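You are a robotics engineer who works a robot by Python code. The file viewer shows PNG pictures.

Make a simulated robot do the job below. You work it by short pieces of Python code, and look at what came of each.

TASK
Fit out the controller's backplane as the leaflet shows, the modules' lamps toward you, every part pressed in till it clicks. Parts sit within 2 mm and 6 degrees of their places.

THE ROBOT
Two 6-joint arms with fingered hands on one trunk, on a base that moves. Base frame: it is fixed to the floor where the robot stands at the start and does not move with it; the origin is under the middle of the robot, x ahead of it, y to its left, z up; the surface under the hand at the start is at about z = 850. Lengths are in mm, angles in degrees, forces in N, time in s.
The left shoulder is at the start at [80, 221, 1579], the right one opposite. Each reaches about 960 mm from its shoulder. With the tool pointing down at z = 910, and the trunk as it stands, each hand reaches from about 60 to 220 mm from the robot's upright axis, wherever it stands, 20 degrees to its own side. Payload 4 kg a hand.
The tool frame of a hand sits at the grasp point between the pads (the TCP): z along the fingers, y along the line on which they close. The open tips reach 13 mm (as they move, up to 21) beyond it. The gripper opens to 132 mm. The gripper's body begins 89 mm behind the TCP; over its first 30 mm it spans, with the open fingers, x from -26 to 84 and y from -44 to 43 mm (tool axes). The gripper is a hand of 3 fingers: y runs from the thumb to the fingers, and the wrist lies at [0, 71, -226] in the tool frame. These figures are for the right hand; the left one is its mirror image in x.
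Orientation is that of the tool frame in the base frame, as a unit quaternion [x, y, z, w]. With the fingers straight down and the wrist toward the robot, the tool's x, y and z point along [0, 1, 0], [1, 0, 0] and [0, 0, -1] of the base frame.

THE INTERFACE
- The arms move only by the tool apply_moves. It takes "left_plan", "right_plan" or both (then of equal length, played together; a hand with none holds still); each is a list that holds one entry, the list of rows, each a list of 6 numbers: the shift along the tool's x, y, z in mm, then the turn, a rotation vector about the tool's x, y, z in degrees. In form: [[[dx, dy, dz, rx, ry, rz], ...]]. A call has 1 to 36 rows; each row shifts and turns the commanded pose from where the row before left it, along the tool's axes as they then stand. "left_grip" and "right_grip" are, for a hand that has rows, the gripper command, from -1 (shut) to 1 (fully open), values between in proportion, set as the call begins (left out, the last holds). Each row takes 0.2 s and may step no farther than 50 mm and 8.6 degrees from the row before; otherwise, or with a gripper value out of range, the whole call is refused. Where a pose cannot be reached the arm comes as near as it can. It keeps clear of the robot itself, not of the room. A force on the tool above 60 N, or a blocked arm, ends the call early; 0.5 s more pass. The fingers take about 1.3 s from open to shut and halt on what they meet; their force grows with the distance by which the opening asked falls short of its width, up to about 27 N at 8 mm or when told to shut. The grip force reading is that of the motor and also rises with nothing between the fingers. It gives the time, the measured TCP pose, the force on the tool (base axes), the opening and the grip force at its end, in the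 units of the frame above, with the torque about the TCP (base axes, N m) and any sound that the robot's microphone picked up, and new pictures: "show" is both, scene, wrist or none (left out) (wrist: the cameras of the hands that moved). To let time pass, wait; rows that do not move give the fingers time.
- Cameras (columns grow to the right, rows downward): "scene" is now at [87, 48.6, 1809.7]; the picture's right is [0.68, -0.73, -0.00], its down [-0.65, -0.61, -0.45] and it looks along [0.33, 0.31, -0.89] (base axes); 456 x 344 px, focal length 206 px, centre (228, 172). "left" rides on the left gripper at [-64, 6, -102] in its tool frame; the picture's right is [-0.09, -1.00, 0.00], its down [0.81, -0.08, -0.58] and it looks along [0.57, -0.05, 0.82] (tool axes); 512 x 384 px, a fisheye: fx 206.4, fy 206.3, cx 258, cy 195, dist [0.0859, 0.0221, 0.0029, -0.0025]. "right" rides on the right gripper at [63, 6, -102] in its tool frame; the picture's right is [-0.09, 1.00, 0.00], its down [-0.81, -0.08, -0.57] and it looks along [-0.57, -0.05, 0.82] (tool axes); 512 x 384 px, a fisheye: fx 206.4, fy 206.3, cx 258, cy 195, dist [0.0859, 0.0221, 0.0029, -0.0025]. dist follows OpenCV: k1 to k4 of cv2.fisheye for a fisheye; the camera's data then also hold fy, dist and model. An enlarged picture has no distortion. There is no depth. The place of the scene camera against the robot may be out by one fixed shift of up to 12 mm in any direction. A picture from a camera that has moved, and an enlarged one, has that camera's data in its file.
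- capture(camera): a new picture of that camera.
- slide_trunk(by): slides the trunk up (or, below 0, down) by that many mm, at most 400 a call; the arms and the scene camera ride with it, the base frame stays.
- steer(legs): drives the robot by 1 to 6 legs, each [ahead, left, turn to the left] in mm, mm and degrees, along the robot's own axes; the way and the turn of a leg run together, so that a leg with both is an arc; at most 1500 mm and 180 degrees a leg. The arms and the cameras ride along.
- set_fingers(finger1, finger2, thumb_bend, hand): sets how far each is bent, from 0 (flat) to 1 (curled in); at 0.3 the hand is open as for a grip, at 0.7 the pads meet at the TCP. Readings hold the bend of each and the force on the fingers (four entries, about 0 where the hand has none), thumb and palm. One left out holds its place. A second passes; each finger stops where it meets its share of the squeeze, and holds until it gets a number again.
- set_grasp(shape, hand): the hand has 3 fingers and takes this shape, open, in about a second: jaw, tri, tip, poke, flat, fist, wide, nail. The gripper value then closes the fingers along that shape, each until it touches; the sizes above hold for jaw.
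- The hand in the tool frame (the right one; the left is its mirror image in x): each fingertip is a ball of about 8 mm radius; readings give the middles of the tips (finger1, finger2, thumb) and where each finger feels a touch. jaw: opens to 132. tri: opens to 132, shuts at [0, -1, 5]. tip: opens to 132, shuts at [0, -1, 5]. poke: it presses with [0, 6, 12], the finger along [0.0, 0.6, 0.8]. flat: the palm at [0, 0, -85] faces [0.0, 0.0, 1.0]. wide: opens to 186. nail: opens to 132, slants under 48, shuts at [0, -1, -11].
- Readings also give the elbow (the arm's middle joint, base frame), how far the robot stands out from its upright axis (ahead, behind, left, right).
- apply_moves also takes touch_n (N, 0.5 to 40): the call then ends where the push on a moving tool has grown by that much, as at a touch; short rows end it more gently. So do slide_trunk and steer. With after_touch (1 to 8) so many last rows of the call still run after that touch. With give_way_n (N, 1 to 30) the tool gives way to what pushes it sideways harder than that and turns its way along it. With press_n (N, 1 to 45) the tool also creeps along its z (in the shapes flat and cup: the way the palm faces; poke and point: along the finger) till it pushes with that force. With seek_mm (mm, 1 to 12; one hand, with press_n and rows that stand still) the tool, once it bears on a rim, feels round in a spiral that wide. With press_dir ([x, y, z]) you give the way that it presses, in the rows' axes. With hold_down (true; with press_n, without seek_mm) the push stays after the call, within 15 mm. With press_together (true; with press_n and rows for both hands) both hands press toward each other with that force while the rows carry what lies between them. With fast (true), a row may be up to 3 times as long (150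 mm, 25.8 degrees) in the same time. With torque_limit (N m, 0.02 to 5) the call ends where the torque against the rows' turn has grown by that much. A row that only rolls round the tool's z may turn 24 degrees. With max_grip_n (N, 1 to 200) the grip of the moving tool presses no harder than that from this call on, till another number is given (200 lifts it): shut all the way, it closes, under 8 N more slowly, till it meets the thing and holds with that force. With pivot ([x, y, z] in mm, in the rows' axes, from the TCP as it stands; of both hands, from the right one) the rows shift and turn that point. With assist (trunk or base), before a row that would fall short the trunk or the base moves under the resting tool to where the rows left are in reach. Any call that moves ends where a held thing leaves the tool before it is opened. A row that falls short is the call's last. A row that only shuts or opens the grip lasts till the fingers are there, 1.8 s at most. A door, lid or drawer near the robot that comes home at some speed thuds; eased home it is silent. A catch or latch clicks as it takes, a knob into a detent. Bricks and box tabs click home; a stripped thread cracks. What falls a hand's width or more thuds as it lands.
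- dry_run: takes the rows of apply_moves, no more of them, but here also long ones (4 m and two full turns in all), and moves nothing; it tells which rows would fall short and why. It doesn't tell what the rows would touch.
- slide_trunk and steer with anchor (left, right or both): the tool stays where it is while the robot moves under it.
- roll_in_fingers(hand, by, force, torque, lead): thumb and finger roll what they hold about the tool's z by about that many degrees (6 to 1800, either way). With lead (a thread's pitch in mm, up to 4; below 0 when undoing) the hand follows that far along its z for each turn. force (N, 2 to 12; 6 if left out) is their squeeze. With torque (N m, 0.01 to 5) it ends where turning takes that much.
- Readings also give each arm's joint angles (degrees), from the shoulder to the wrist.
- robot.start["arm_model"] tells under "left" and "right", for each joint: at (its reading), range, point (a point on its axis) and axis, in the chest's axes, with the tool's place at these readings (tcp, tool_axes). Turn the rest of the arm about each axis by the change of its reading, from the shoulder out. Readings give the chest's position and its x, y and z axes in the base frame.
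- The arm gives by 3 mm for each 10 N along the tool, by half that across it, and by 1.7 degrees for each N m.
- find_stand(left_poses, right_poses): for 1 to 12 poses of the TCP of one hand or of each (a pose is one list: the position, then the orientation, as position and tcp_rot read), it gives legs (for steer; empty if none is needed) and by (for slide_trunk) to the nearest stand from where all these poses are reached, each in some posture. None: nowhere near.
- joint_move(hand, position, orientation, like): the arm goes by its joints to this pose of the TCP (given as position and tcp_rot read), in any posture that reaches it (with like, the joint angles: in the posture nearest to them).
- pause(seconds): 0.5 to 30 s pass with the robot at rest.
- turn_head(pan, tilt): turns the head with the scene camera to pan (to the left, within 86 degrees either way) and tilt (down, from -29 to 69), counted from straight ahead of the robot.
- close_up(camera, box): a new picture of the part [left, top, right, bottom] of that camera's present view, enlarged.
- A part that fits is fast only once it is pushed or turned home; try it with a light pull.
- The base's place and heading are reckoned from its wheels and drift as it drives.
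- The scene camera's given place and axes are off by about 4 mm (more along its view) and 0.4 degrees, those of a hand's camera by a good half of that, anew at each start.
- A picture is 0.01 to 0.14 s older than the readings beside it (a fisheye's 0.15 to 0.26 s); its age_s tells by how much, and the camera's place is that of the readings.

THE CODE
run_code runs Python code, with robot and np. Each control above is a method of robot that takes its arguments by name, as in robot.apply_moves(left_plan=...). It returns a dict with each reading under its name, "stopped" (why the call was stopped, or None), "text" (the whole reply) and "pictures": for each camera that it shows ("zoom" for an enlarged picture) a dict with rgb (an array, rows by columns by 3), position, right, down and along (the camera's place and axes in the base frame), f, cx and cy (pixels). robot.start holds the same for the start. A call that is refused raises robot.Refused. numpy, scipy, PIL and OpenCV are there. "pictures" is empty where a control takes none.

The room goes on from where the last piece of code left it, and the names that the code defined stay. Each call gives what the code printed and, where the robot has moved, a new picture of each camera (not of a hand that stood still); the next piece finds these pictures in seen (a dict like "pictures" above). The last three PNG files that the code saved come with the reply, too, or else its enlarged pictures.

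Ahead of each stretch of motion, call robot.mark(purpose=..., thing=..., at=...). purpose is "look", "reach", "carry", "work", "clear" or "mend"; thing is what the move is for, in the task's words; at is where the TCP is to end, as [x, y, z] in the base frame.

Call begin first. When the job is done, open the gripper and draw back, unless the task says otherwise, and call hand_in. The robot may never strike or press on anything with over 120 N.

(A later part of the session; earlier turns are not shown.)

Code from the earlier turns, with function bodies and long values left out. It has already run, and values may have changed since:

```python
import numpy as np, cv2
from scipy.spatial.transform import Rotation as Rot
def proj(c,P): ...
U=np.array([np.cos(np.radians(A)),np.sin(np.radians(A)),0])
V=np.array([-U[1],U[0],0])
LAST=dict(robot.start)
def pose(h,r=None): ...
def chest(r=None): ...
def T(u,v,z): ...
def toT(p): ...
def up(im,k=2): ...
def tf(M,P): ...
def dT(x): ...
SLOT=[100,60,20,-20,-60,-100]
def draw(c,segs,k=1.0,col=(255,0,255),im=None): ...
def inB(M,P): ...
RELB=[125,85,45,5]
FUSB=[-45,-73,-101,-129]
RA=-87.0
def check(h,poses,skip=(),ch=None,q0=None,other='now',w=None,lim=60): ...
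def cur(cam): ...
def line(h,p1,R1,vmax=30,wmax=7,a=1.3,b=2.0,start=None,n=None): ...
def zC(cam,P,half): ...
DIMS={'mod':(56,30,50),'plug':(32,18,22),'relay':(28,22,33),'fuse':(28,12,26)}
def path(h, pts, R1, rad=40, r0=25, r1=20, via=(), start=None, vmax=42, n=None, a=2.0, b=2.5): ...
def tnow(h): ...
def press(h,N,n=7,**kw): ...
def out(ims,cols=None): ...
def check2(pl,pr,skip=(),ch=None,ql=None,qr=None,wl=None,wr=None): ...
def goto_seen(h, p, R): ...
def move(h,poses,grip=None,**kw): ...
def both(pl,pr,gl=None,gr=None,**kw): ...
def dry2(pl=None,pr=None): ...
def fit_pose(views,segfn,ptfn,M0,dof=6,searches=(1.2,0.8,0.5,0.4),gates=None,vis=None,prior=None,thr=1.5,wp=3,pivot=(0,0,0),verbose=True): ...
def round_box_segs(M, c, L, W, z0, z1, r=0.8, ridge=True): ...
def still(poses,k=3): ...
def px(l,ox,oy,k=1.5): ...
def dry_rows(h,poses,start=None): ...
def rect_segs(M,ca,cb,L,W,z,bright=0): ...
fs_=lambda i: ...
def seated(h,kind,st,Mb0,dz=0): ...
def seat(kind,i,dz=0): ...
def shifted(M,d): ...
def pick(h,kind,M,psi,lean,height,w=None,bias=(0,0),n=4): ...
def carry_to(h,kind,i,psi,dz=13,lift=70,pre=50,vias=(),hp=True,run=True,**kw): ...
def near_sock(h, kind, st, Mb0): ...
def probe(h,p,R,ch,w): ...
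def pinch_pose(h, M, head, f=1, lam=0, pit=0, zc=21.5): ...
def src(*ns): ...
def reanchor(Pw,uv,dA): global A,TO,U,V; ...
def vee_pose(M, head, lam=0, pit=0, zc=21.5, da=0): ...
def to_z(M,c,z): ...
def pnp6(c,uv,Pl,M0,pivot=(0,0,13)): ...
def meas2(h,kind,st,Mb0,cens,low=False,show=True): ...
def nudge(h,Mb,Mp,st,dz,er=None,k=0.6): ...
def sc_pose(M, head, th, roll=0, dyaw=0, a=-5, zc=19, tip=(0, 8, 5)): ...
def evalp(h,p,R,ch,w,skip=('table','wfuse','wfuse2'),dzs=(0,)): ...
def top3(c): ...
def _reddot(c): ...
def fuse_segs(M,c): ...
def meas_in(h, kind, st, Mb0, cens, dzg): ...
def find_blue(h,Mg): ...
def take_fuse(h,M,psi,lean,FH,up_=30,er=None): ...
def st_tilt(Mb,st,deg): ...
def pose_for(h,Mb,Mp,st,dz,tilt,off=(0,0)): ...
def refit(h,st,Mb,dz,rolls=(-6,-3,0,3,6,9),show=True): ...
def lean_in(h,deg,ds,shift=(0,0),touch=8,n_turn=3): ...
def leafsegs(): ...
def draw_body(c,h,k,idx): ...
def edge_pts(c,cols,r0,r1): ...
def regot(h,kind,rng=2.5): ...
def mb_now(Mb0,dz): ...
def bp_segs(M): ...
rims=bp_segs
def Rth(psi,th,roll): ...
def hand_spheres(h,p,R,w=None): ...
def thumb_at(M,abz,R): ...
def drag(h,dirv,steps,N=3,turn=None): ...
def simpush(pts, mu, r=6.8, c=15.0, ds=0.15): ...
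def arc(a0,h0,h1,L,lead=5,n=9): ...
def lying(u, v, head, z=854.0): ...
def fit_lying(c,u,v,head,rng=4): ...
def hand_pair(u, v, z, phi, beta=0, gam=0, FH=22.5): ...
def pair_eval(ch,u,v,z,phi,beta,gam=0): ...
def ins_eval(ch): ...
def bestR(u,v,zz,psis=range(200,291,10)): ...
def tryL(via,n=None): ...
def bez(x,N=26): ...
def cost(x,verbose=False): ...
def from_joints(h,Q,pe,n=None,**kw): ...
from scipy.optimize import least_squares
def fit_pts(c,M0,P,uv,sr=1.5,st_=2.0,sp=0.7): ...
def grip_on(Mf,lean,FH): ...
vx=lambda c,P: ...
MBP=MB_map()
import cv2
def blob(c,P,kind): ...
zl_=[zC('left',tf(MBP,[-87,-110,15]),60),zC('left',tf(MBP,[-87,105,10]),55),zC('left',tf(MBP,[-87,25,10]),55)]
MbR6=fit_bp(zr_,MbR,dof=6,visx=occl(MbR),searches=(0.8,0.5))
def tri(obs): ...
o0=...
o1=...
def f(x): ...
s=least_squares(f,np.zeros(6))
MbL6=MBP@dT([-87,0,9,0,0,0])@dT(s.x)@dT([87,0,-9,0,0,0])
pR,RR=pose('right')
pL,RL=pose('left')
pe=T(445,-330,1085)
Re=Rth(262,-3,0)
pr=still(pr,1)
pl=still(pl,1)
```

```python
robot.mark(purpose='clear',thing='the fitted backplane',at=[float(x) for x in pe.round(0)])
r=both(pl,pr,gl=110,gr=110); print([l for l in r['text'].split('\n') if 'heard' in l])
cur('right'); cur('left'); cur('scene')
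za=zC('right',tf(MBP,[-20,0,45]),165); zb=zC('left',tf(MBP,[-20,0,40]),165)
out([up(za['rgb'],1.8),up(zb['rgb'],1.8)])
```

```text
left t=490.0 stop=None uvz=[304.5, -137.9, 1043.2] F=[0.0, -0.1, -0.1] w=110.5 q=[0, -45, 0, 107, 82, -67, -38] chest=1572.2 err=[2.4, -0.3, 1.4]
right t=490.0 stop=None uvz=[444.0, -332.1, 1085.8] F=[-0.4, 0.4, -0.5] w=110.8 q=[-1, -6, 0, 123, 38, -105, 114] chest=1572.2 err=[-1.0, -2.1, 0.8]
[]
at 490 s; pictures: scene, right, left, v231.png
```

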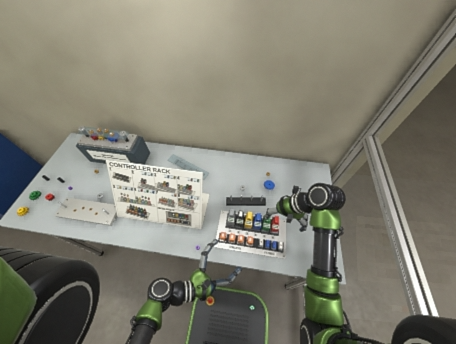

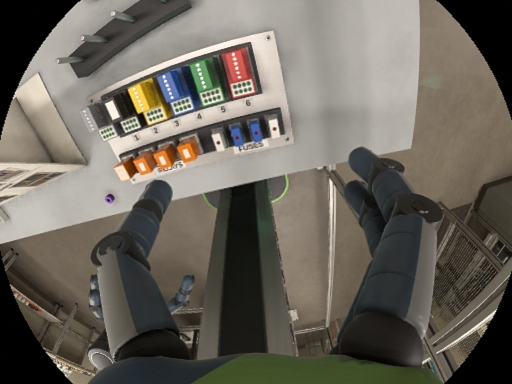

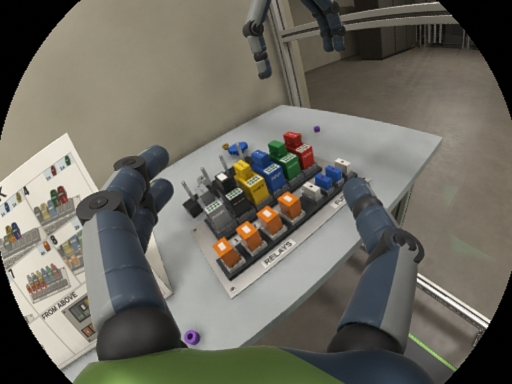

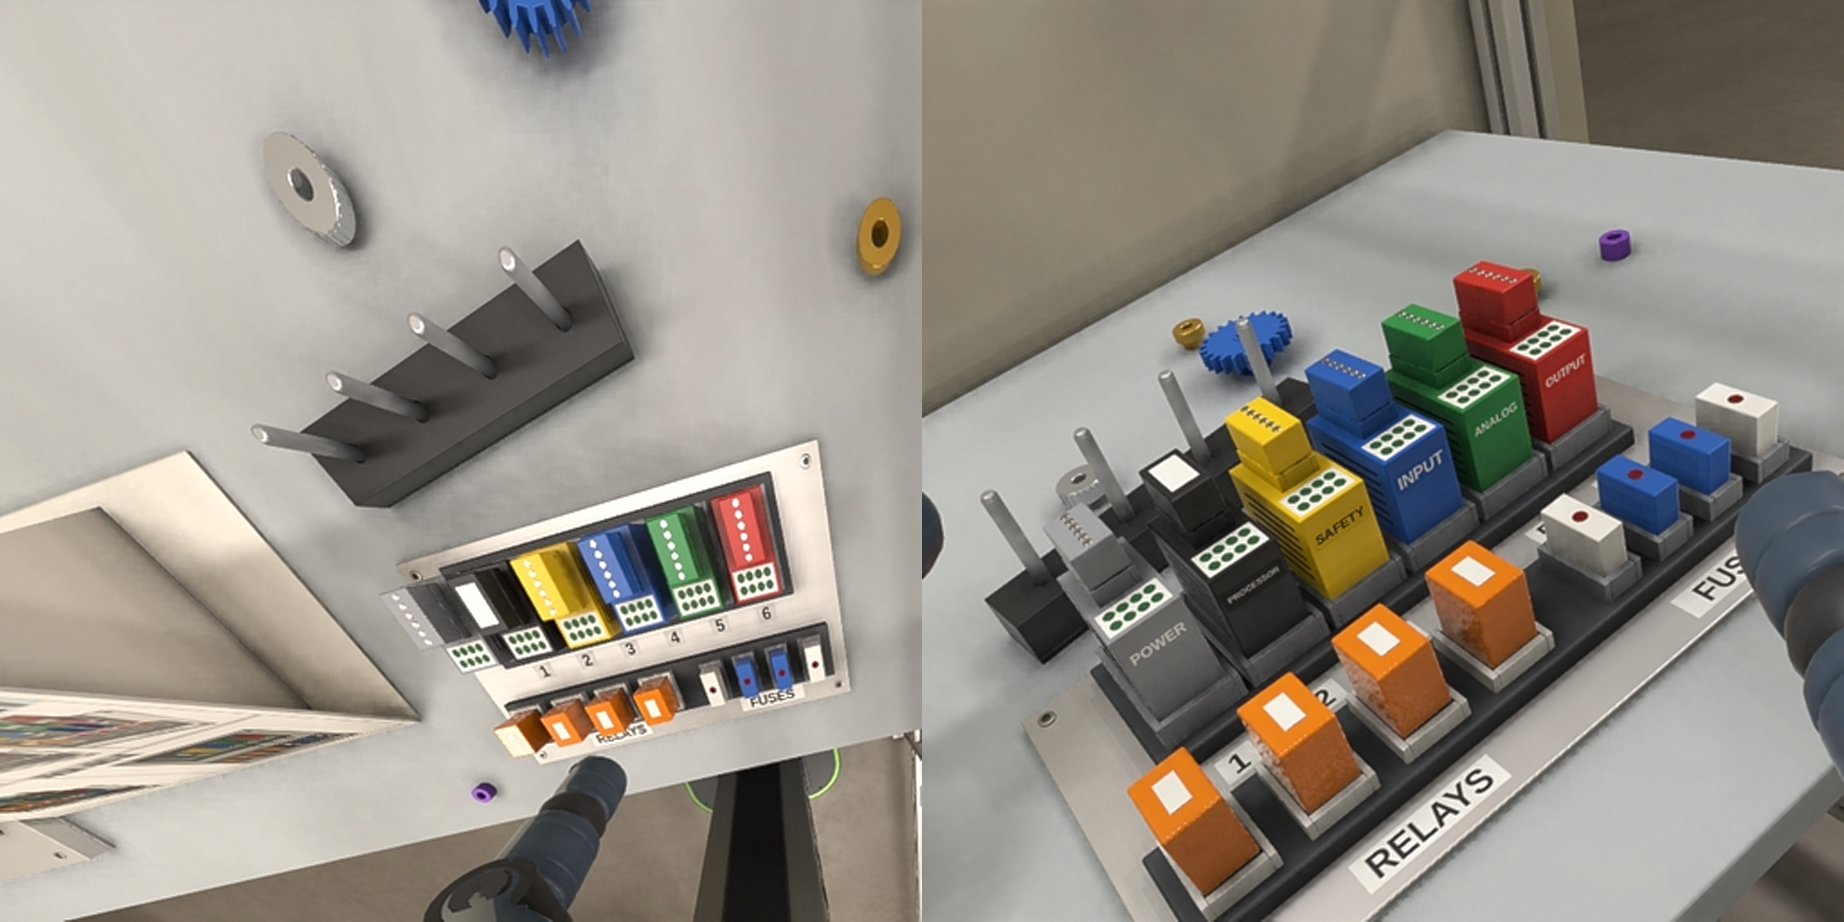

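```python
KN={('f',0):[-0.1,0.7,0.8],('f',1):[0.1,-0.4,0.7],('f',2):[0,-1.2,0.9],('f',3):[0.1,-0.4,0.7],('r',0):[0.5,1.9,1.0],('r',1):[0.1,0.1,0.4],('r',2):[0.6,1.1,1.0],('r',3):[0.2,0,0.4]}
REG={}
for cam in ('left','right'):
    ob=[]
    for (k,i),d in KN.items():
        if cam=='right' and (k,i)==('r',0): continue
        Pb=seat(k,i)[:3,3]+[0,0,26.3 if k=='f' else 36]+d; c=zC(cam,tf(MBP,Pb),22); ob.append((c,blob(c,tf(MBP,Pb),'dot' if k=='f' else 'lab'),Pb))
    def f(x):
        M=MBP@dT([-87,0,9,0,0,0])@dT(x)@dT([87,0,-9,0,0,0])
        return np.r_[np.concatenate([proj(c,tf(M,P[None]))[0]-uv for c,uv,P in ob]),x[3:]*[3,6,3]]
    s=least_squares(f,np.zeros(6),loss='soft_l1',f_scale=3); print(cam,s.x.round(2),np.abs(s.fun).round(1).max()); REG[cam]=MBP@dT([-87,0,9,0,0,0])@dT(s.x)@dT([87,0,-9,0,0,0])
ims=[]
for cam in ('right','left'):
    row=[]
    for j in (0.5,2.5,4.5):
        b=(SLOT[int(j)]+SLOT[int(j)+1])/2; c=zC(cam,tf(REG[cam],[0,b,55]),58); segs=[]
        for i in (int(j),int(j)+1):
            segs+=rect_segs(REG[cam],0,SLOT[i],56,30,52.85,1)+rect_segs(REG[cam],9,SLOT[i],32,18,74.9,1)
        row.append(draw(c,segs,1.22))
    out(row)
```

```text
left [ 3.4  2.8 -3.1  0.1 -0.   0.1] 0.4
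right [ 1.8 -0.   0.8 -0.1 -0.  -0. ] 0.5
at 490 s; pictures: v232.png, v233.png
```

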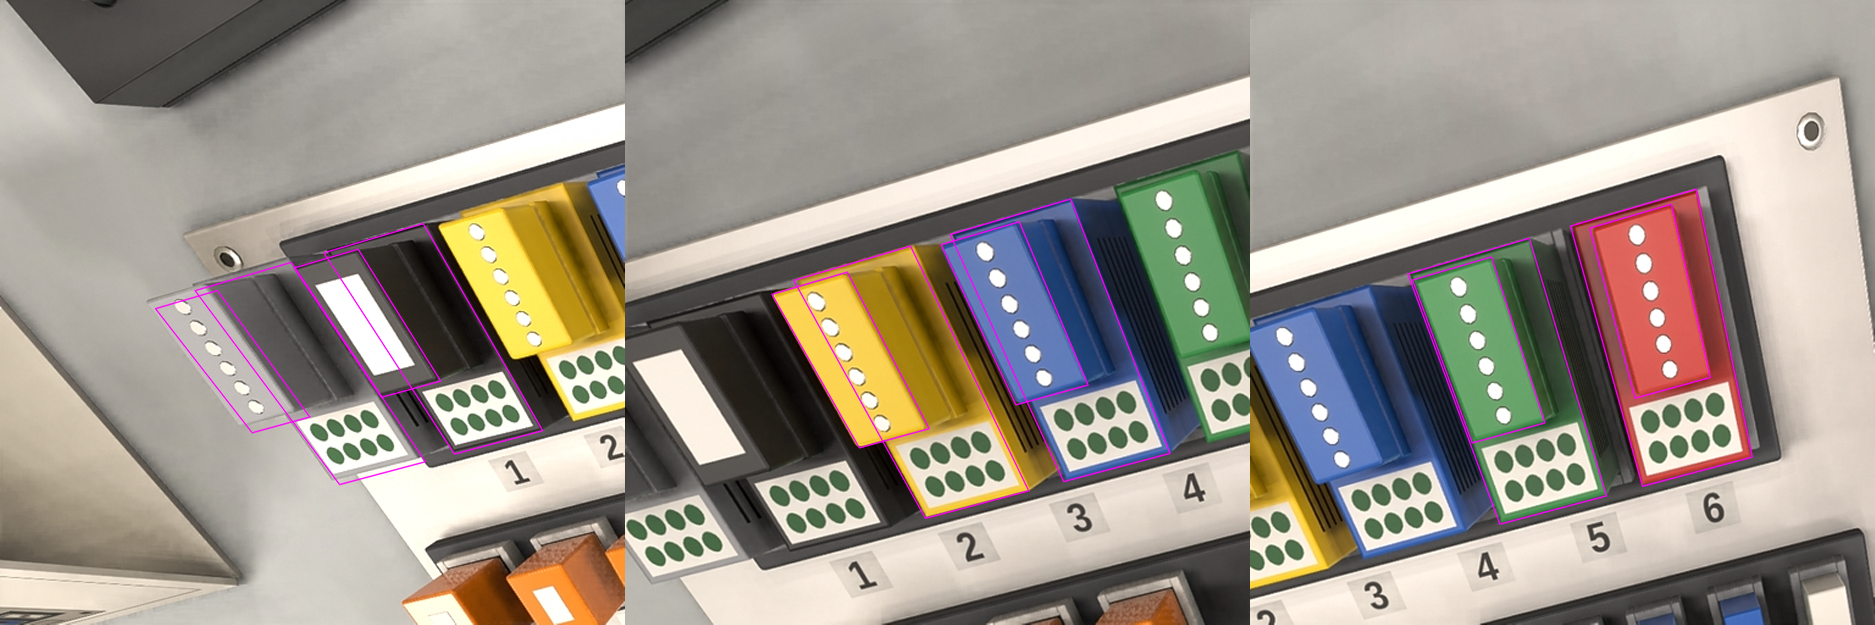

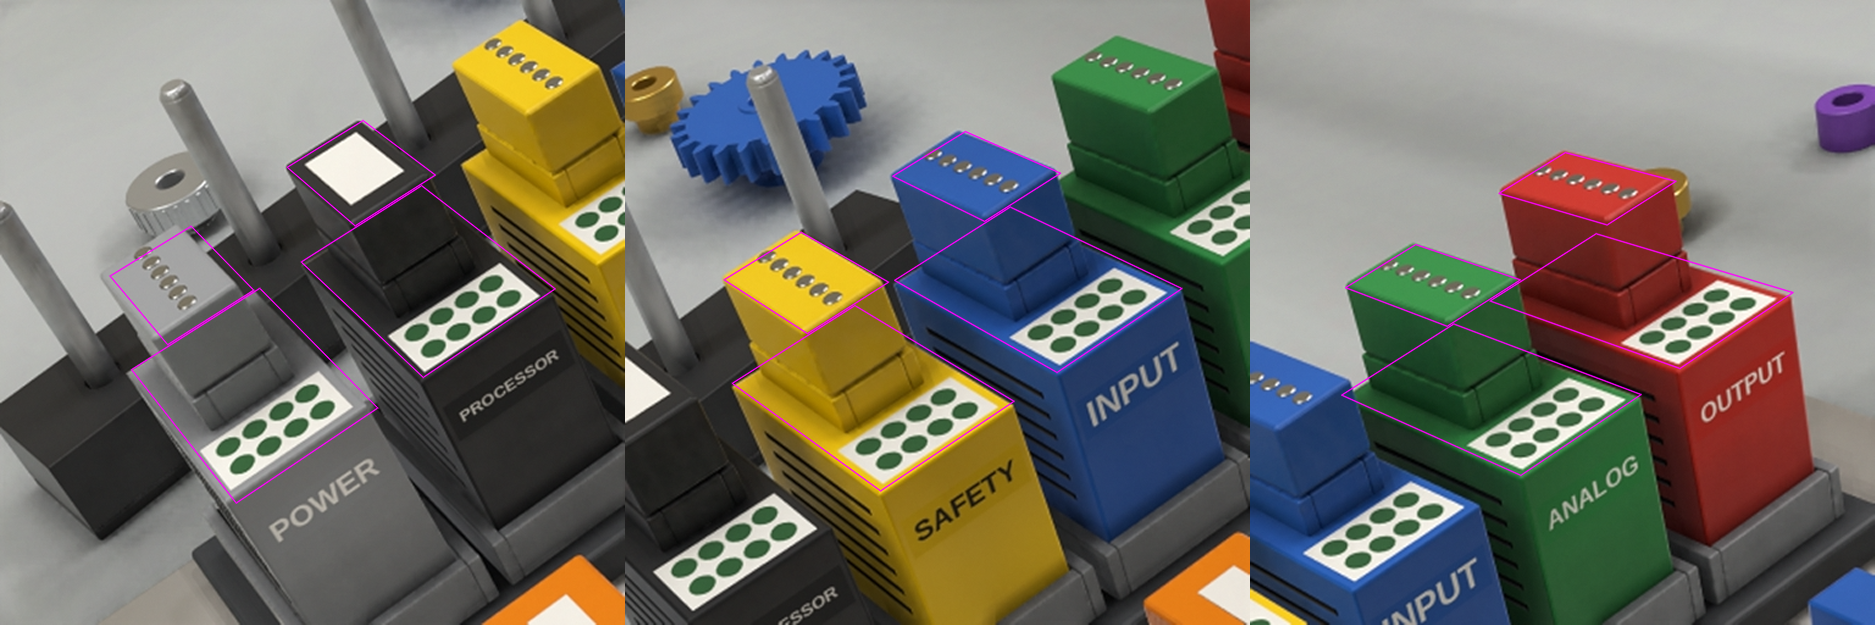

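```python
cg={cam:zC(cam,tf(REG[cam],[0,SLOT[0],55]),40) for cam in ('right','left')}
out([draw(cg[cam],rect_segs(REG[cam],0,SLOT[0],56,30,52.85,1)+rect_segs(REG[cam],9,SLOT[0],32,18,74.9,1),1.8) for cam in ('right','left')])
```

```text
at 490 s; pictures: v234.png
```

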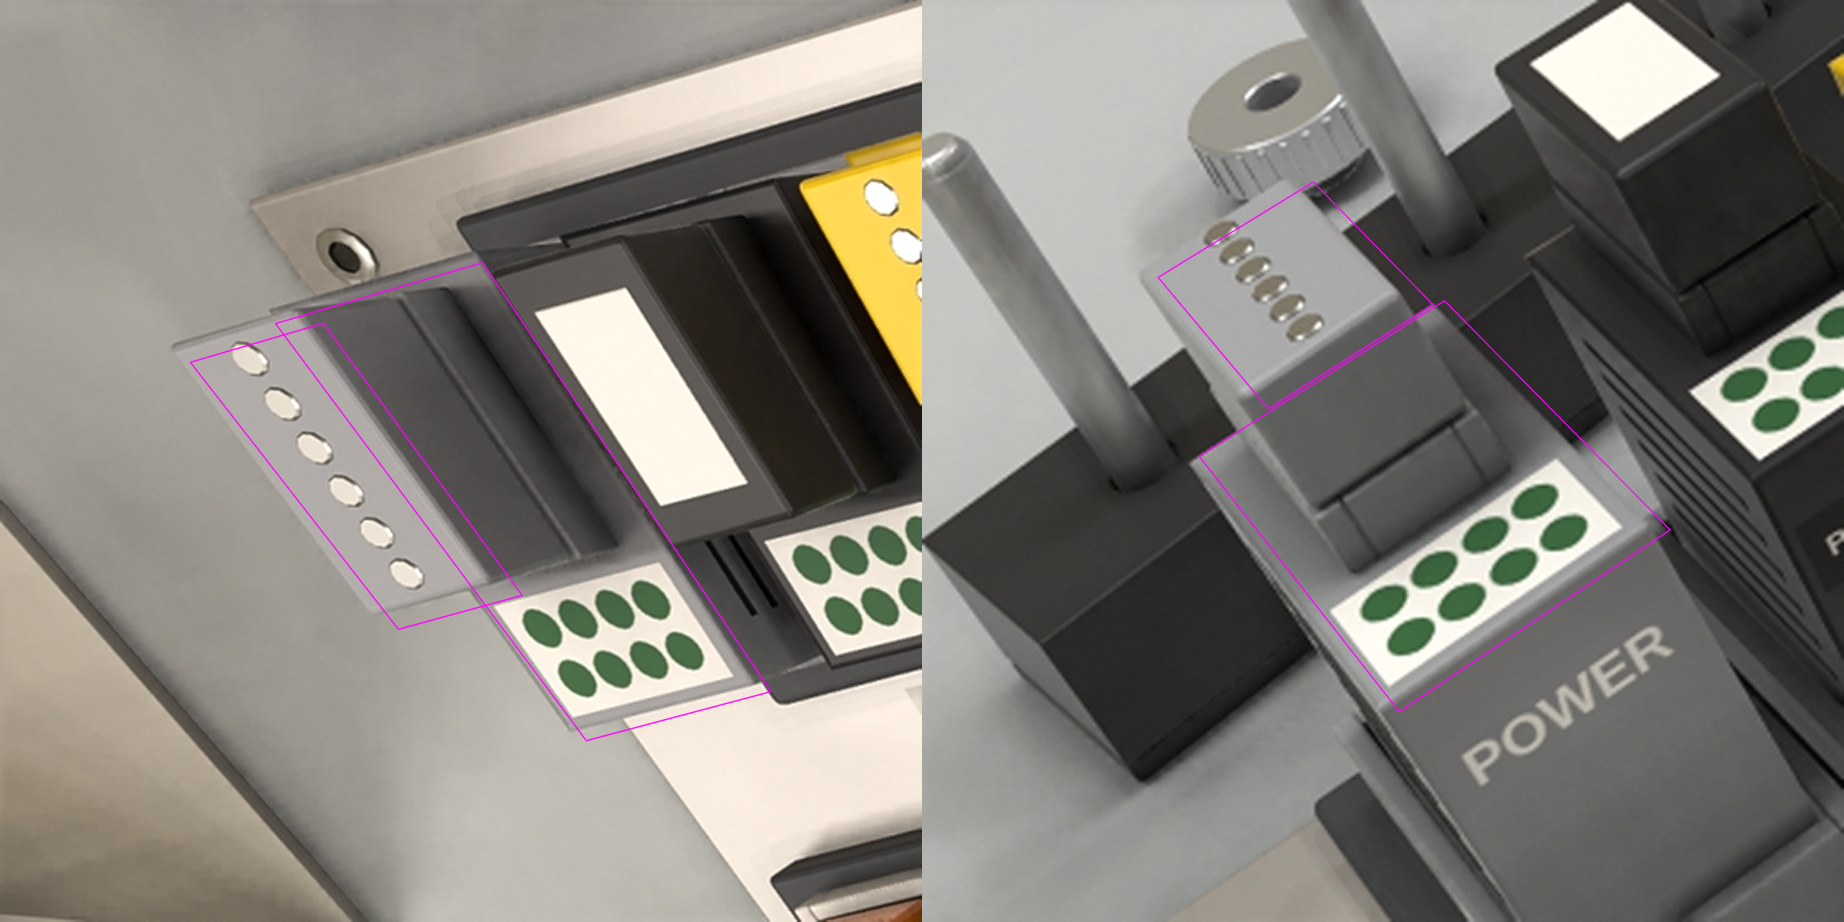

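```python
def T2(r_,l_): return tri([(cg['right'],px([r_],0,0,1.8)[0],REG['right']),(cg['left'],px([l_],922,0,1.8)[0],REG['left'])])
def show(name,pairs,b0):
    P=np.array([T2(*p) for p in pairs])-[0,b0,0]; print(name,P.round(1).tolist(),'mean',P.mean(0).round(2)); return P
show('plug top',[((171,345),(1138,268)),((373,612),(1243,396)),((487,583),(1397,292)),((295,308),(1288,178))],SLOT[0])
show('screws',list(zip([(250,358),(282,404),(315,448),(346,491),(377,533),(407,574)],[(1219,235),(1236,251),(1253,269),(1270,288),(1287,307),(1304,327)])),SLOT[0])
show('mod top',[((270,308),(1192,458)),((573,731),(1378,708)),((758,683),(1650,527))],SLOT[0])
show('lamp panel',list(zip([(495,605),(663,562),(732,675),(574,716)],[(1331,610),(1556,460),(1622,527),(1390,686)])),SLOT[0])
show('black label',list(zip([(535,313),(628,288),(747,483),(662,505)],[(1531,64),(1627,2),(1720,75),(1622,141)])),SLOT[1])
show('black lamp left corners',list(zip([(765,541),(836,656)],[(1690,391),(1758,459)])),SLOT[1])
print(SLOT)
```

```text
plug top [[27.1, 9.7, 75.4], [-4.4, 10.0, 75.7], [-4.6, -7.1, 76.5], [27.1, -7.4, 75.5]] mean [11.3  1.3 75.8]
screws [[23.8, 1.6, 75.7], [18.7, 1.5, 76.1], [13.7, 1.5, 76.2], [8.7, 1.5, 76.4], [3.7, 1.5, 76.5], [-1.3, 1.6, 76.6]] mean [11.2  1.6 76.3]
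mod top [[29.8, 15.4, 51.8], [-26.3, 16.1, 52.9], [-26.4, -13.9, 53.0]] mean [-7.6  5.9 52.6]
lamp panel [[-8.5, 14.0, 52.7], [-8.7, -12.0, 52.9], [-24.6, -11.8, 53.6], [-24.5, 14.1, 53.1]] mean [-16.6   1.1  53.1]
black label [[20.4, 6.3, 75.7], [20.3, -5.7, 75.9], [-1.7, -5.4, 76.0], [-1.6, 6.4, 75.6]] mean [ 9.3  0.4 75.8]
black lamp left corners [[-9.7, 13.4, 51.9], [-25.8, 13.7, 52.1]] mean [-17.7  13.6  52. ]
[100, 60, 20, -20, -60, -100]
at 490 s; pictures: none, as the robot has not moved
```

```python
def lamps(cam,i):
    M=REG[cam]; c=zC(cam,tf(M,[-17.5,SLOT[i],52.5]),22); rgb=c['rgb'].astype(float)
    Pn=np.array([[-17.5+da,SLOT[i]+db,52.4] for da in (3.5,-3.5) for db in (8.7,2.9,-2.9,-8.7)]); uvn=proj(c,tf(M,Pn))
    poly=proj(c,tf(M,np.array([[-7,SLOT[i]+15,52.4],[-7,SLOT[i]-15,52.4],[-28,SLOT[i]-15,52.4],[-28,SLOT[i]+15,52.4]])))
    mk=np.zeros(rgb.shape[:2],np.uint8); cv2.fillPoly(mk,[poly.round().astype(np.int32)],1)
    m=((rgb[...,0]<150)&(rgb[...,1]>rgb[...,0]+8)&(mk>0)).astype(np.uint8)
    n,lab,stt,cen=cv2.connectedComponentsWithStats(m); ok=[k for k in range(1,n) if stt[k,4]>150 and stt[k,4]>0.55*stt[k,2]*stt[k,3] and stt[k,4]<6000]
    cen=cen[ok]; off=np.zeros(2)
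    for _ in range(3):
        j=[np.argmin(np.linalg.norm(cen-(u+off),axis=1)) for u in uvn]; off=np.median(cen[j]-uvn,axis=0)
    return c,cen[j],len(set(j))
LP=[]
for i in range(6):
    (cr,ur,nr),(cl_,ul,nl)=lamps('right',i),lamps('left',i)
    P=np.array([tri([(cr,a,REG['right']),(cl_,b,REG['left'])]) for a,b in zip(ur,ul)])-[0,SLOT[i],0]; LP.append(P)
    print(i,nr,nl,'mean',P.mean(0).round(2),'roll',np.degrees(np.polyfit(P[:,1],P[:,2],1)[0]).round(1),'pitch',np.degrees((P[4:,2].mean()-P[:4,2].mean())/(P[:4,0].mean()-P[4:,0].mean())).round(1))
```

```text
0 8 8 mean [-16.4   1.2  53.3] roll -0.9 pitch 1.5
1 8 8 mean [-17.7   0.6  52. ] roll -0.2 pitch 0.0
2 8 8 mean [-17.7   0.1  52. ] roll -0.1 pitch 0.0
3 8 8 mean [-17.7  -0.2  52.1] roll -0.0 pitch 0.0
4 8 8 mean [-17.8  -0.1  52.1] roll -0.1 pitch 0.0
5 8 8 mean [-17.8   0.1  52.1] roll -0.1 pitch 0.1
at 490 s; pictures: 1428_zoom.png, 1429_zoom.png, 1430_zoom.png
```

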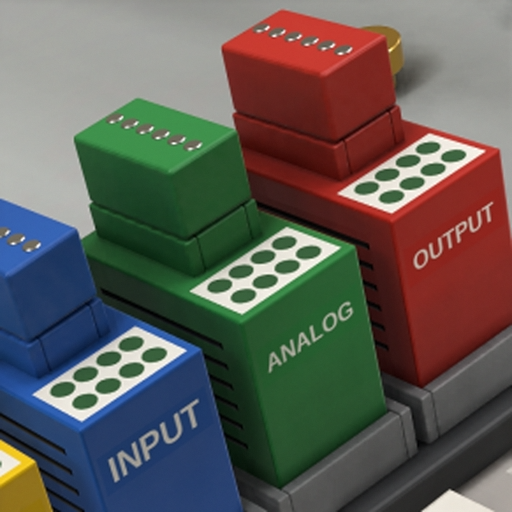

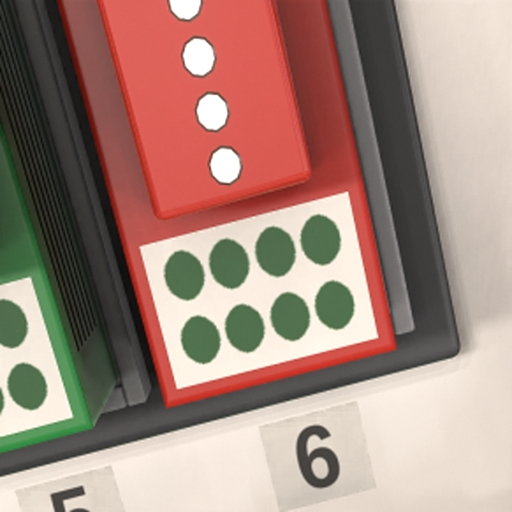

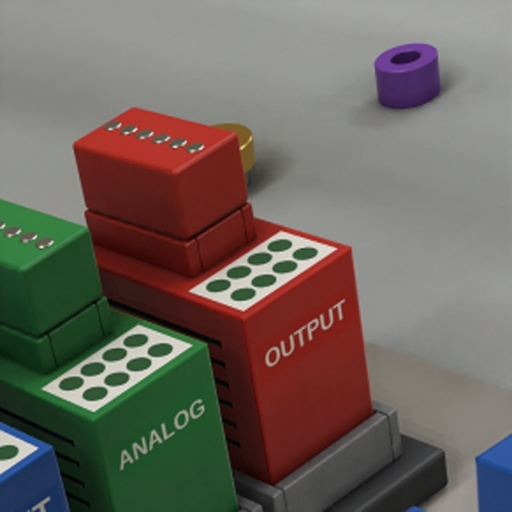

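```python
def inbp(c,M):
    R=M[:3,:3].T; d={k:c[k] for k in ('f','cx','cy','rgb')}; d['position']=R@(np.array(c['position'])-M[:3,3])
    for k in ('right','down','along'): d[k]=R@np.array(c[k])
    return d
rows_=[[],[]]
for i in range(6):
    M0=seat('p',i)@dT([2.0,1.3,0.6,0,0,0] if i==0 else [0]*6)
    vs=[inbp(zC(cam,tf(REG[cam],[9,SLOT[i],66]),25),REG[cam]) for cam in ('right','left')]
    segf=lambda M,c_:round_box_segs(M,c_,32,18,0,23,0.6,ridge=False)
    M=fit_pose(vs,segf,None,M0,6,(1.2,0.8,0.5),vis=lambda M,c_,P:P[:,2]>62,thr=1.0,pivot=(0,0,20),prior=[0,0,0,0.05,0.05,0.05])
    E=np.linalg.inv(seat('p',i))@M; print('plug',i,'top',(tf(E,[0,0,23])-[0,0,23]).round(1),'middle',(tf(E,[0,0,11.5])-[0,0,11.5]).round(1),'deg',Rot.from_matrix(E[:3,:3]).as_rotvec(degrees=True).round(1))
    for k in (0,1): rows_[k].append(draw(vs[k],segf(M,vs[k]),0.6))
out(rows_[0]); out(rows_[1])
```

```text
fit [(147, 0), (55, 0)] med 0.036 inl 0.93
plug 0 top [2.1 1.5 0.3] middle [1.8 1.4 0.3] deg [-0.4  1.5 -0.3]
fit [(120, 0), (55, 0)] med 0.069 inl 0.93
plug 1 top [ 0.2  0.3 -0.4] middle [-0.3  0.4 -0.4] deg [0.6 2.6 1. ]
fit [(158, 0), (70, 0)] med 0.05 inl 0.88
plug 2 top [-0.   0.   0.4] middle [0.2 0.5 0.4] deg [ 2.1 -1.  -1. ]
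fit [(149, 0), (70, 0)] med 0.02 inl 0.92
plug 3 top [ 0.2 -0.4  0.6] middle [0.1 0.4 0.6] deg [4.  0.4 1.5]
fit [(145, 0), (72, 0)] med 0.028 inl 0.92
plug 4 top [ 0.  -0.6  0.6] middle [0.  0.2 0.6] deg [ 4.  -0.1  0.3]
fit [(200, 0), (71, 0)] med 0.074 inl 0.75
plug 5 top [ 0.5 -0.6  0.5] middle [ 0.6 -0.3  0.5] deg [ 1.2 -0.1 -0.1]
at 490 s; pictures: v235.png, v236.png
```

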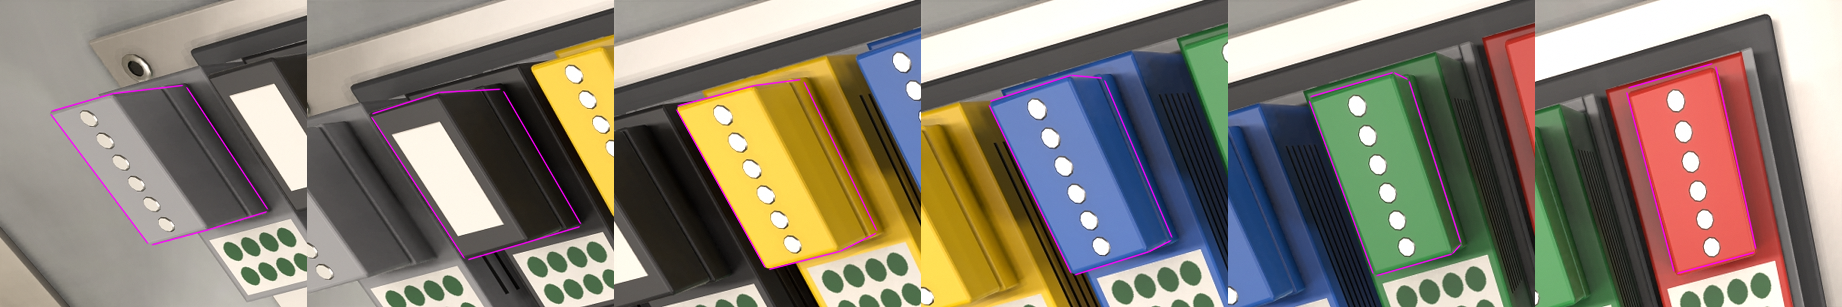

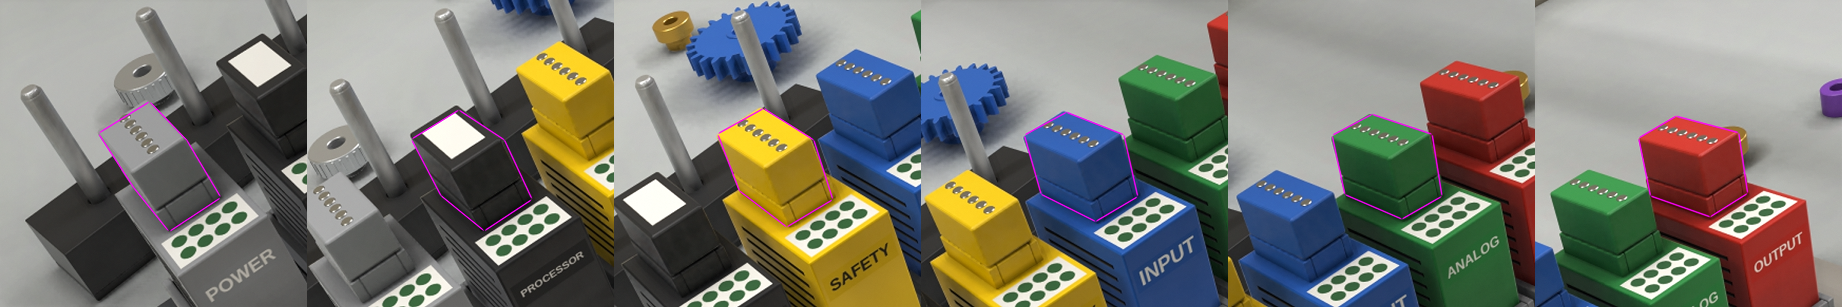

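```python
h='right'; cur(h); F1=np.array([11.8,20.3,5.7]); Mr=REG['right']
def finger_at(M,abz,R,F=None): return goto_seen(h,tf(M,abz)-R@(F1 if F is None else F),R)
Rp=Rth(272,0,5)
ph,Rh=finger_at(Mr,[-21,SLOT[0]-4,53.3+7.2+9],Rp); print(toT(ph))
ps=still(path(h,[ph+[0,0,45]-6*U,ph],Rh,rad=35,r0=0,r1=30,vmax=36),1)
Q=check(h,ps,w=24,lim=50); print(dry_rows(h,ps))
check(h,[(ph-[0,0,10],Rh)],w=24,lim=30,q0=Q[-1])
print([toT(p).round().astype(int).tolist() for p,R in ps])
```

```text
[ 469.8 -115.5  942.5]
right rows 11 bad [] end q [-31.0, 4.0, 0.0, 87.0, 34.0, -68.0, 111.0] minmargin 11.6 {'plate': (45, 9), 'm0': (9, 9), 'mf0': (7, 9), 'm1': (19, 9), 'mf1': (22, 9), 'p2': (49, 9), 'p1': (16, 9), 'p0': (3, 9), 'r1': (34, 9), 'r0': (38, 9)}
([], '')
right rows 1 bad [] end q [-31.0, 4.0, 0.0, 85.0, 35.0, -67.0, 110.0] minmargin 47.3 {'m0': (-1, 0), 'mf0': (3, 0), 'm1': (14, 0), 'mf1': (18, 0), 'p1': (12, 0), 'p0': (3, 0), 'r1': (28, 0)}
[[445, -320, 1080], [448, -292, 1068], [450, -261, 1054], [453, -231, 1040], [456, -200, 1026], [459, -169, 1012], [462, -139, 997], [466, -118, 972], [469, -116, 951], [470, -116, 943], [470, -116, 943]]
at 490 s; pictures: scene
```

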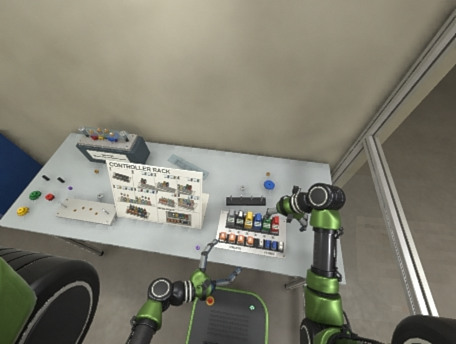

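```python
ph,Rh=finger_at(Mr,[-23.5,SLOT[0]-4,53.3+7.2+9],Rp)
ps=still(path(h,[ph+[0,0,48]-8*U,ph],Rh,rad=35,r0=0,r1=30,vmax=36),1); check(h,ps,w=24,lim=20); b=dry_rows(h,ps); assert not b[0]
robot.mark(purpose='reach',thing='grey POWER module, whose front stands 1 mm high',at=[float(x) for x in (ph-[0,0,9]).round(0)])
r=move(h,ps,grip=24); print(r[h+'_fingertips'],r[h+'_finger forces'])
cur('right'); cur('left')
zl=zC('left',tf(REG['left'],[-15,SLOT[0],65]),45); zr=zC('right',tf(Mr,[-15,SLOT[0],55]),40)
out([draw(zr,rect_segs(Mr,1.4,SLOT[0]+1.1,56,30,52.85,1)+rect_segs(Mr,11.1,SLOT[0]+1.5,32,18,75.2,1),1.8),up(zl['rgb'],1.8)])
```

```text
right rows 11 bad [] end q [-32.0, 3.0, 0.0, 87.0, 34.0, -68.0, 112.0] minmargin 11.6 {'m0': (9, 9), 'mf0': (9, 9), 'm1': (19, 9), 'p1': (18, 9), 'p0': (6, 9)}
right t=492.5 stop=None uvz=[468.3, -113.3, 940.4] F=[-0.5, -0.1, 0.3] w=24.5 q=[-32, 3, 0, 88, 34, -68, 112] chest=1572.2 err=[1.0, 2.2, -2.1]
[[11.2, 20.0, 4.5], [-11.9, 20.1, 4.4], [0.0, -21.3, 4.4]] [0.1, 0.1, 0.0, 0.1, 0.0, 0.1]
at 492 s; pictures: scene, right, v237.png
```

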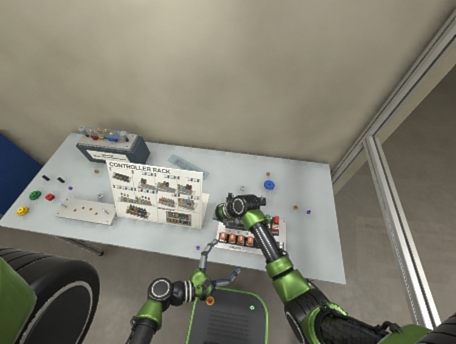

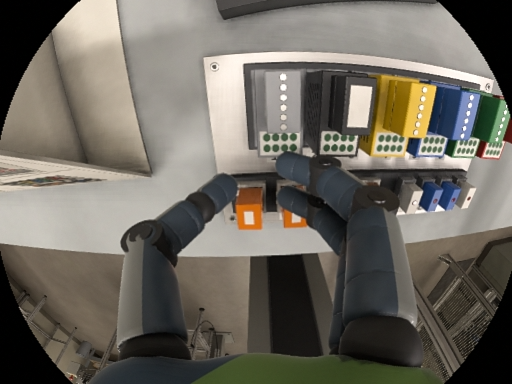

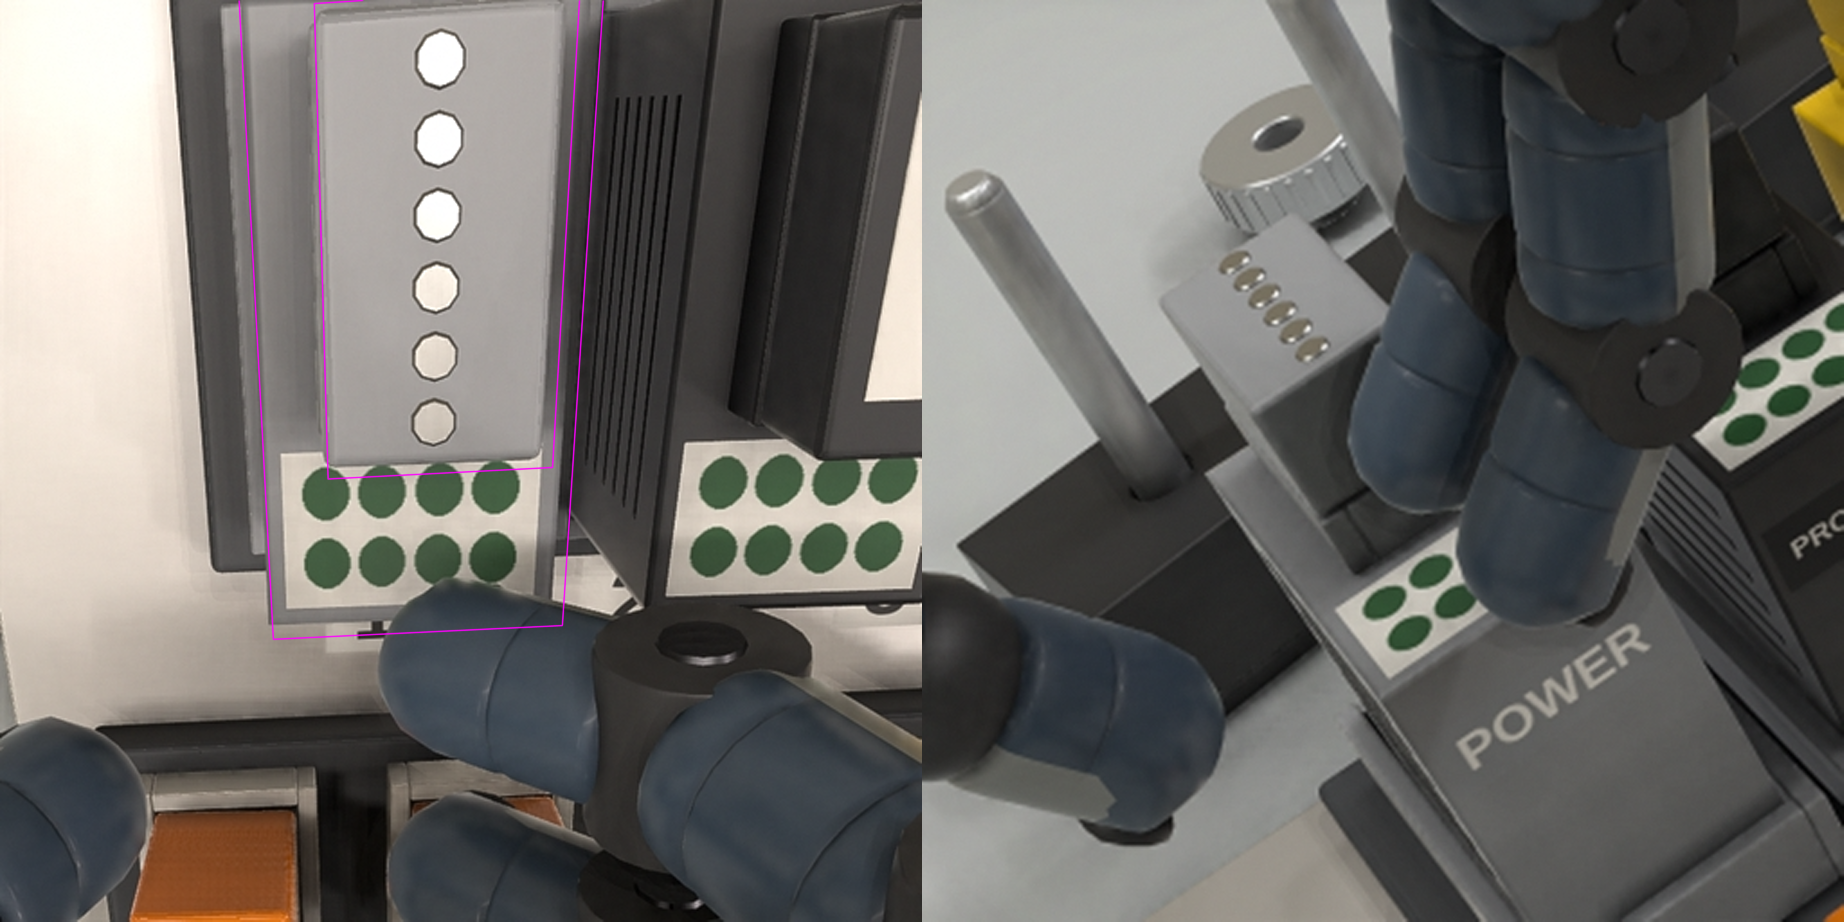

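```python
def lamp_px(cam,i,M,P):
    c=zC(cam,tf(M,P.mean(0)),22); rgb=c['rgb'].astype(float); uvn=proj(c,tf(M,P))
    m=((rgb[...,0]<150)&(rgb[...,1]>rgb[...,0]+8)&(rgb[...,1]>rgb[...,2]+8)).astype(np.uint8)
    n,lab,stt,cen=cv2.connectedComponentsWithStats(m); ok=[k for k in range(1,n) if 150<stt[k,4]<6000 and stt[k,4]>0.55*stt[k,2]*stt[k,3]]
    cen=cen[ok]; off=np.zeros(2)
    for _ in range(3):
        j=[np.argmin(np.linalg.norm(cen-(u+off),axis=1)) for u in uvn]; off=np.median(cen[j]-uvn,axis=0)
    return c,cen[j]
def reg_lamps(cam,M0,idx,sel=slice(4,8)):
    ob=[]
    for i in idx:
        P=(LP[i]+[0,SLOT[i],0])[sel]; c,uv=lamp_px(cam,i,M0,P); ob.append((c,uv,P))
    pv=[-18,60,52,0,0,0]
    def f(x):
        M=M0@dT(pv)@dT(x)@dT(-np.array(pv)); return np.r_[np.concatenate([(proj(c,tf(M,P))-uv).ravel() for c,uv,P in ob]),x[3:]*[8,20,8]]
    s=least_squares(f,np.zeros(6),loss='soft_l1',f_scale=2); print(cam,s.x.round(2),np.abs(s.fun).round(1).max()); return M0@dT(pv)@dT(s.x)@dT(-np.array(pv))
Mr=reg_lamps('right',Mr,[0,1,2,3])
tipsB=inB(Mr,tf(tnow(h),np.array(LAST[h+'_fingertips'],float)))-[0,SLOT[0],0]; print(tipsB.round(1))
print(tri([(zr,px([[452,660]],0,0,1.8)[0],Mr),(zl,px([[1412,450]],922,0,1.8)[0],REG['left'])])-[0,SLOT[0],0])
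```

```text
right [ 1.1  0.8 -0.4 -0.6  0.   0.2] 41.6
[[-24.5  -3.2  68.9]
 [-47.5  -4.2  67. ]
 [-37.2  37.6  68.4]]
[-23.   -0.5  73.2]
at 492 s; pictures: 1454_zoom.png, 1455_zoom.png, 1456_zoom.png
```

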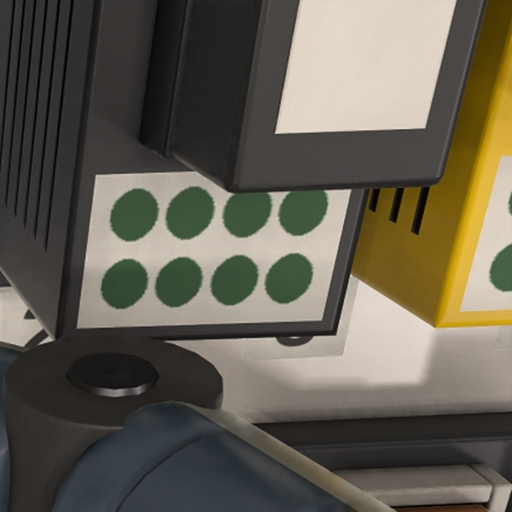

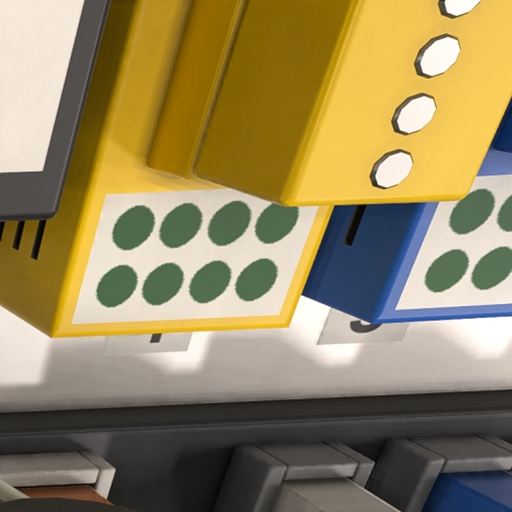

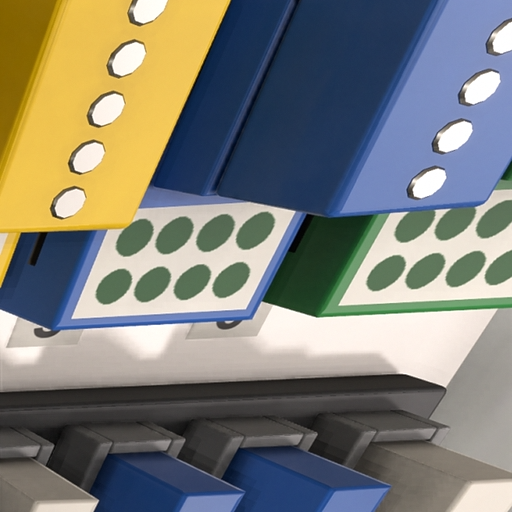

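```python
p0,R0=pose(h); d=3.0*U-1.2*V
ps=[(p0+d*min(1,(i+1)/2)-[0,0,z_],R0) for i,z_ in enumerate([2,4.5,7,9,11,13])]; b=dry_rows(h,ps); assert not b[0]
robot.mark(purpose='work',thing='grey POWER module: press it level in its slot',at=[float(x) for x in (p0+d-[0,0,10]).round(0)])
r=move(h,ps,touch_n=2); print(r[h+'_fingertips'],r[h+'_finger forces'],r.get(h+'_touch'))
if r['stopped'] and r[h+'_finger forces'][1]<0.5 and r[h+'_finger forces'][4]<0.5:
    r=press(h,15,n=6); print(r[h+'_fingertips'],r[h+'_finger forces'],r.get(h+'_touch'),[l for l in r['text'].split('\n') if 'heard' in l])
cur('right'); cur('left')
zl=zC('left',tf(REG['left'],[0,SLOT[0],55]),40); zr=zC('right',tf(Mr,[-15,SLOT[0],55]),40)
out([up(zr['rgb'],1.8),draw(zl,rect_segs(REG['left'],0,SLOT[0],56,30,52.85,1)+rect_segs(REG['left'],9,SLOT[0],32,18,74.9,1),1.8)])
```

```text
right t=494.4 stop=stopped in row 6 (right hand): the force on the tool changed by as much as was asked; the  uvz=[471.5, -114.8, 930.6] F=[0.0, 0.5, 3.2] w=24.6 q=[-32, 4, 0, 86, 34, -67, 111] chest=1572.2 err=[0.2, -0.3, 3.2]
[[11.2, 20.0, 4.5], [-11.9, 20.1, 4.4], [0.0, -21.3, 4.4]] [2.2, 0.1, 0.0, 0.1, 0.1, 0.1] [[7.1, 19.4, 13.9], None, None]
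right t=495.7 stop=None uvz=[469.3, -114.8, 928.1] F=[-0.9, -3.4, 15.6] w=24.9 q=[-32, 4, 0, 85, 34, -66, 111] chest=1572.8
  >> right_mean force: [-0.73, -2.94, 10.42]
[[12.2, 20.1, 3.4], [-11.9, 20.1, 4.4], [0.0, -21.3, 4.4]] [15.5, 0.0, 0.0, 0.1, 0.1, 0.0] [[6.6, 18.3, 12.9], None, None] []
at 496 s; pictures: scene, right, v238.png
```

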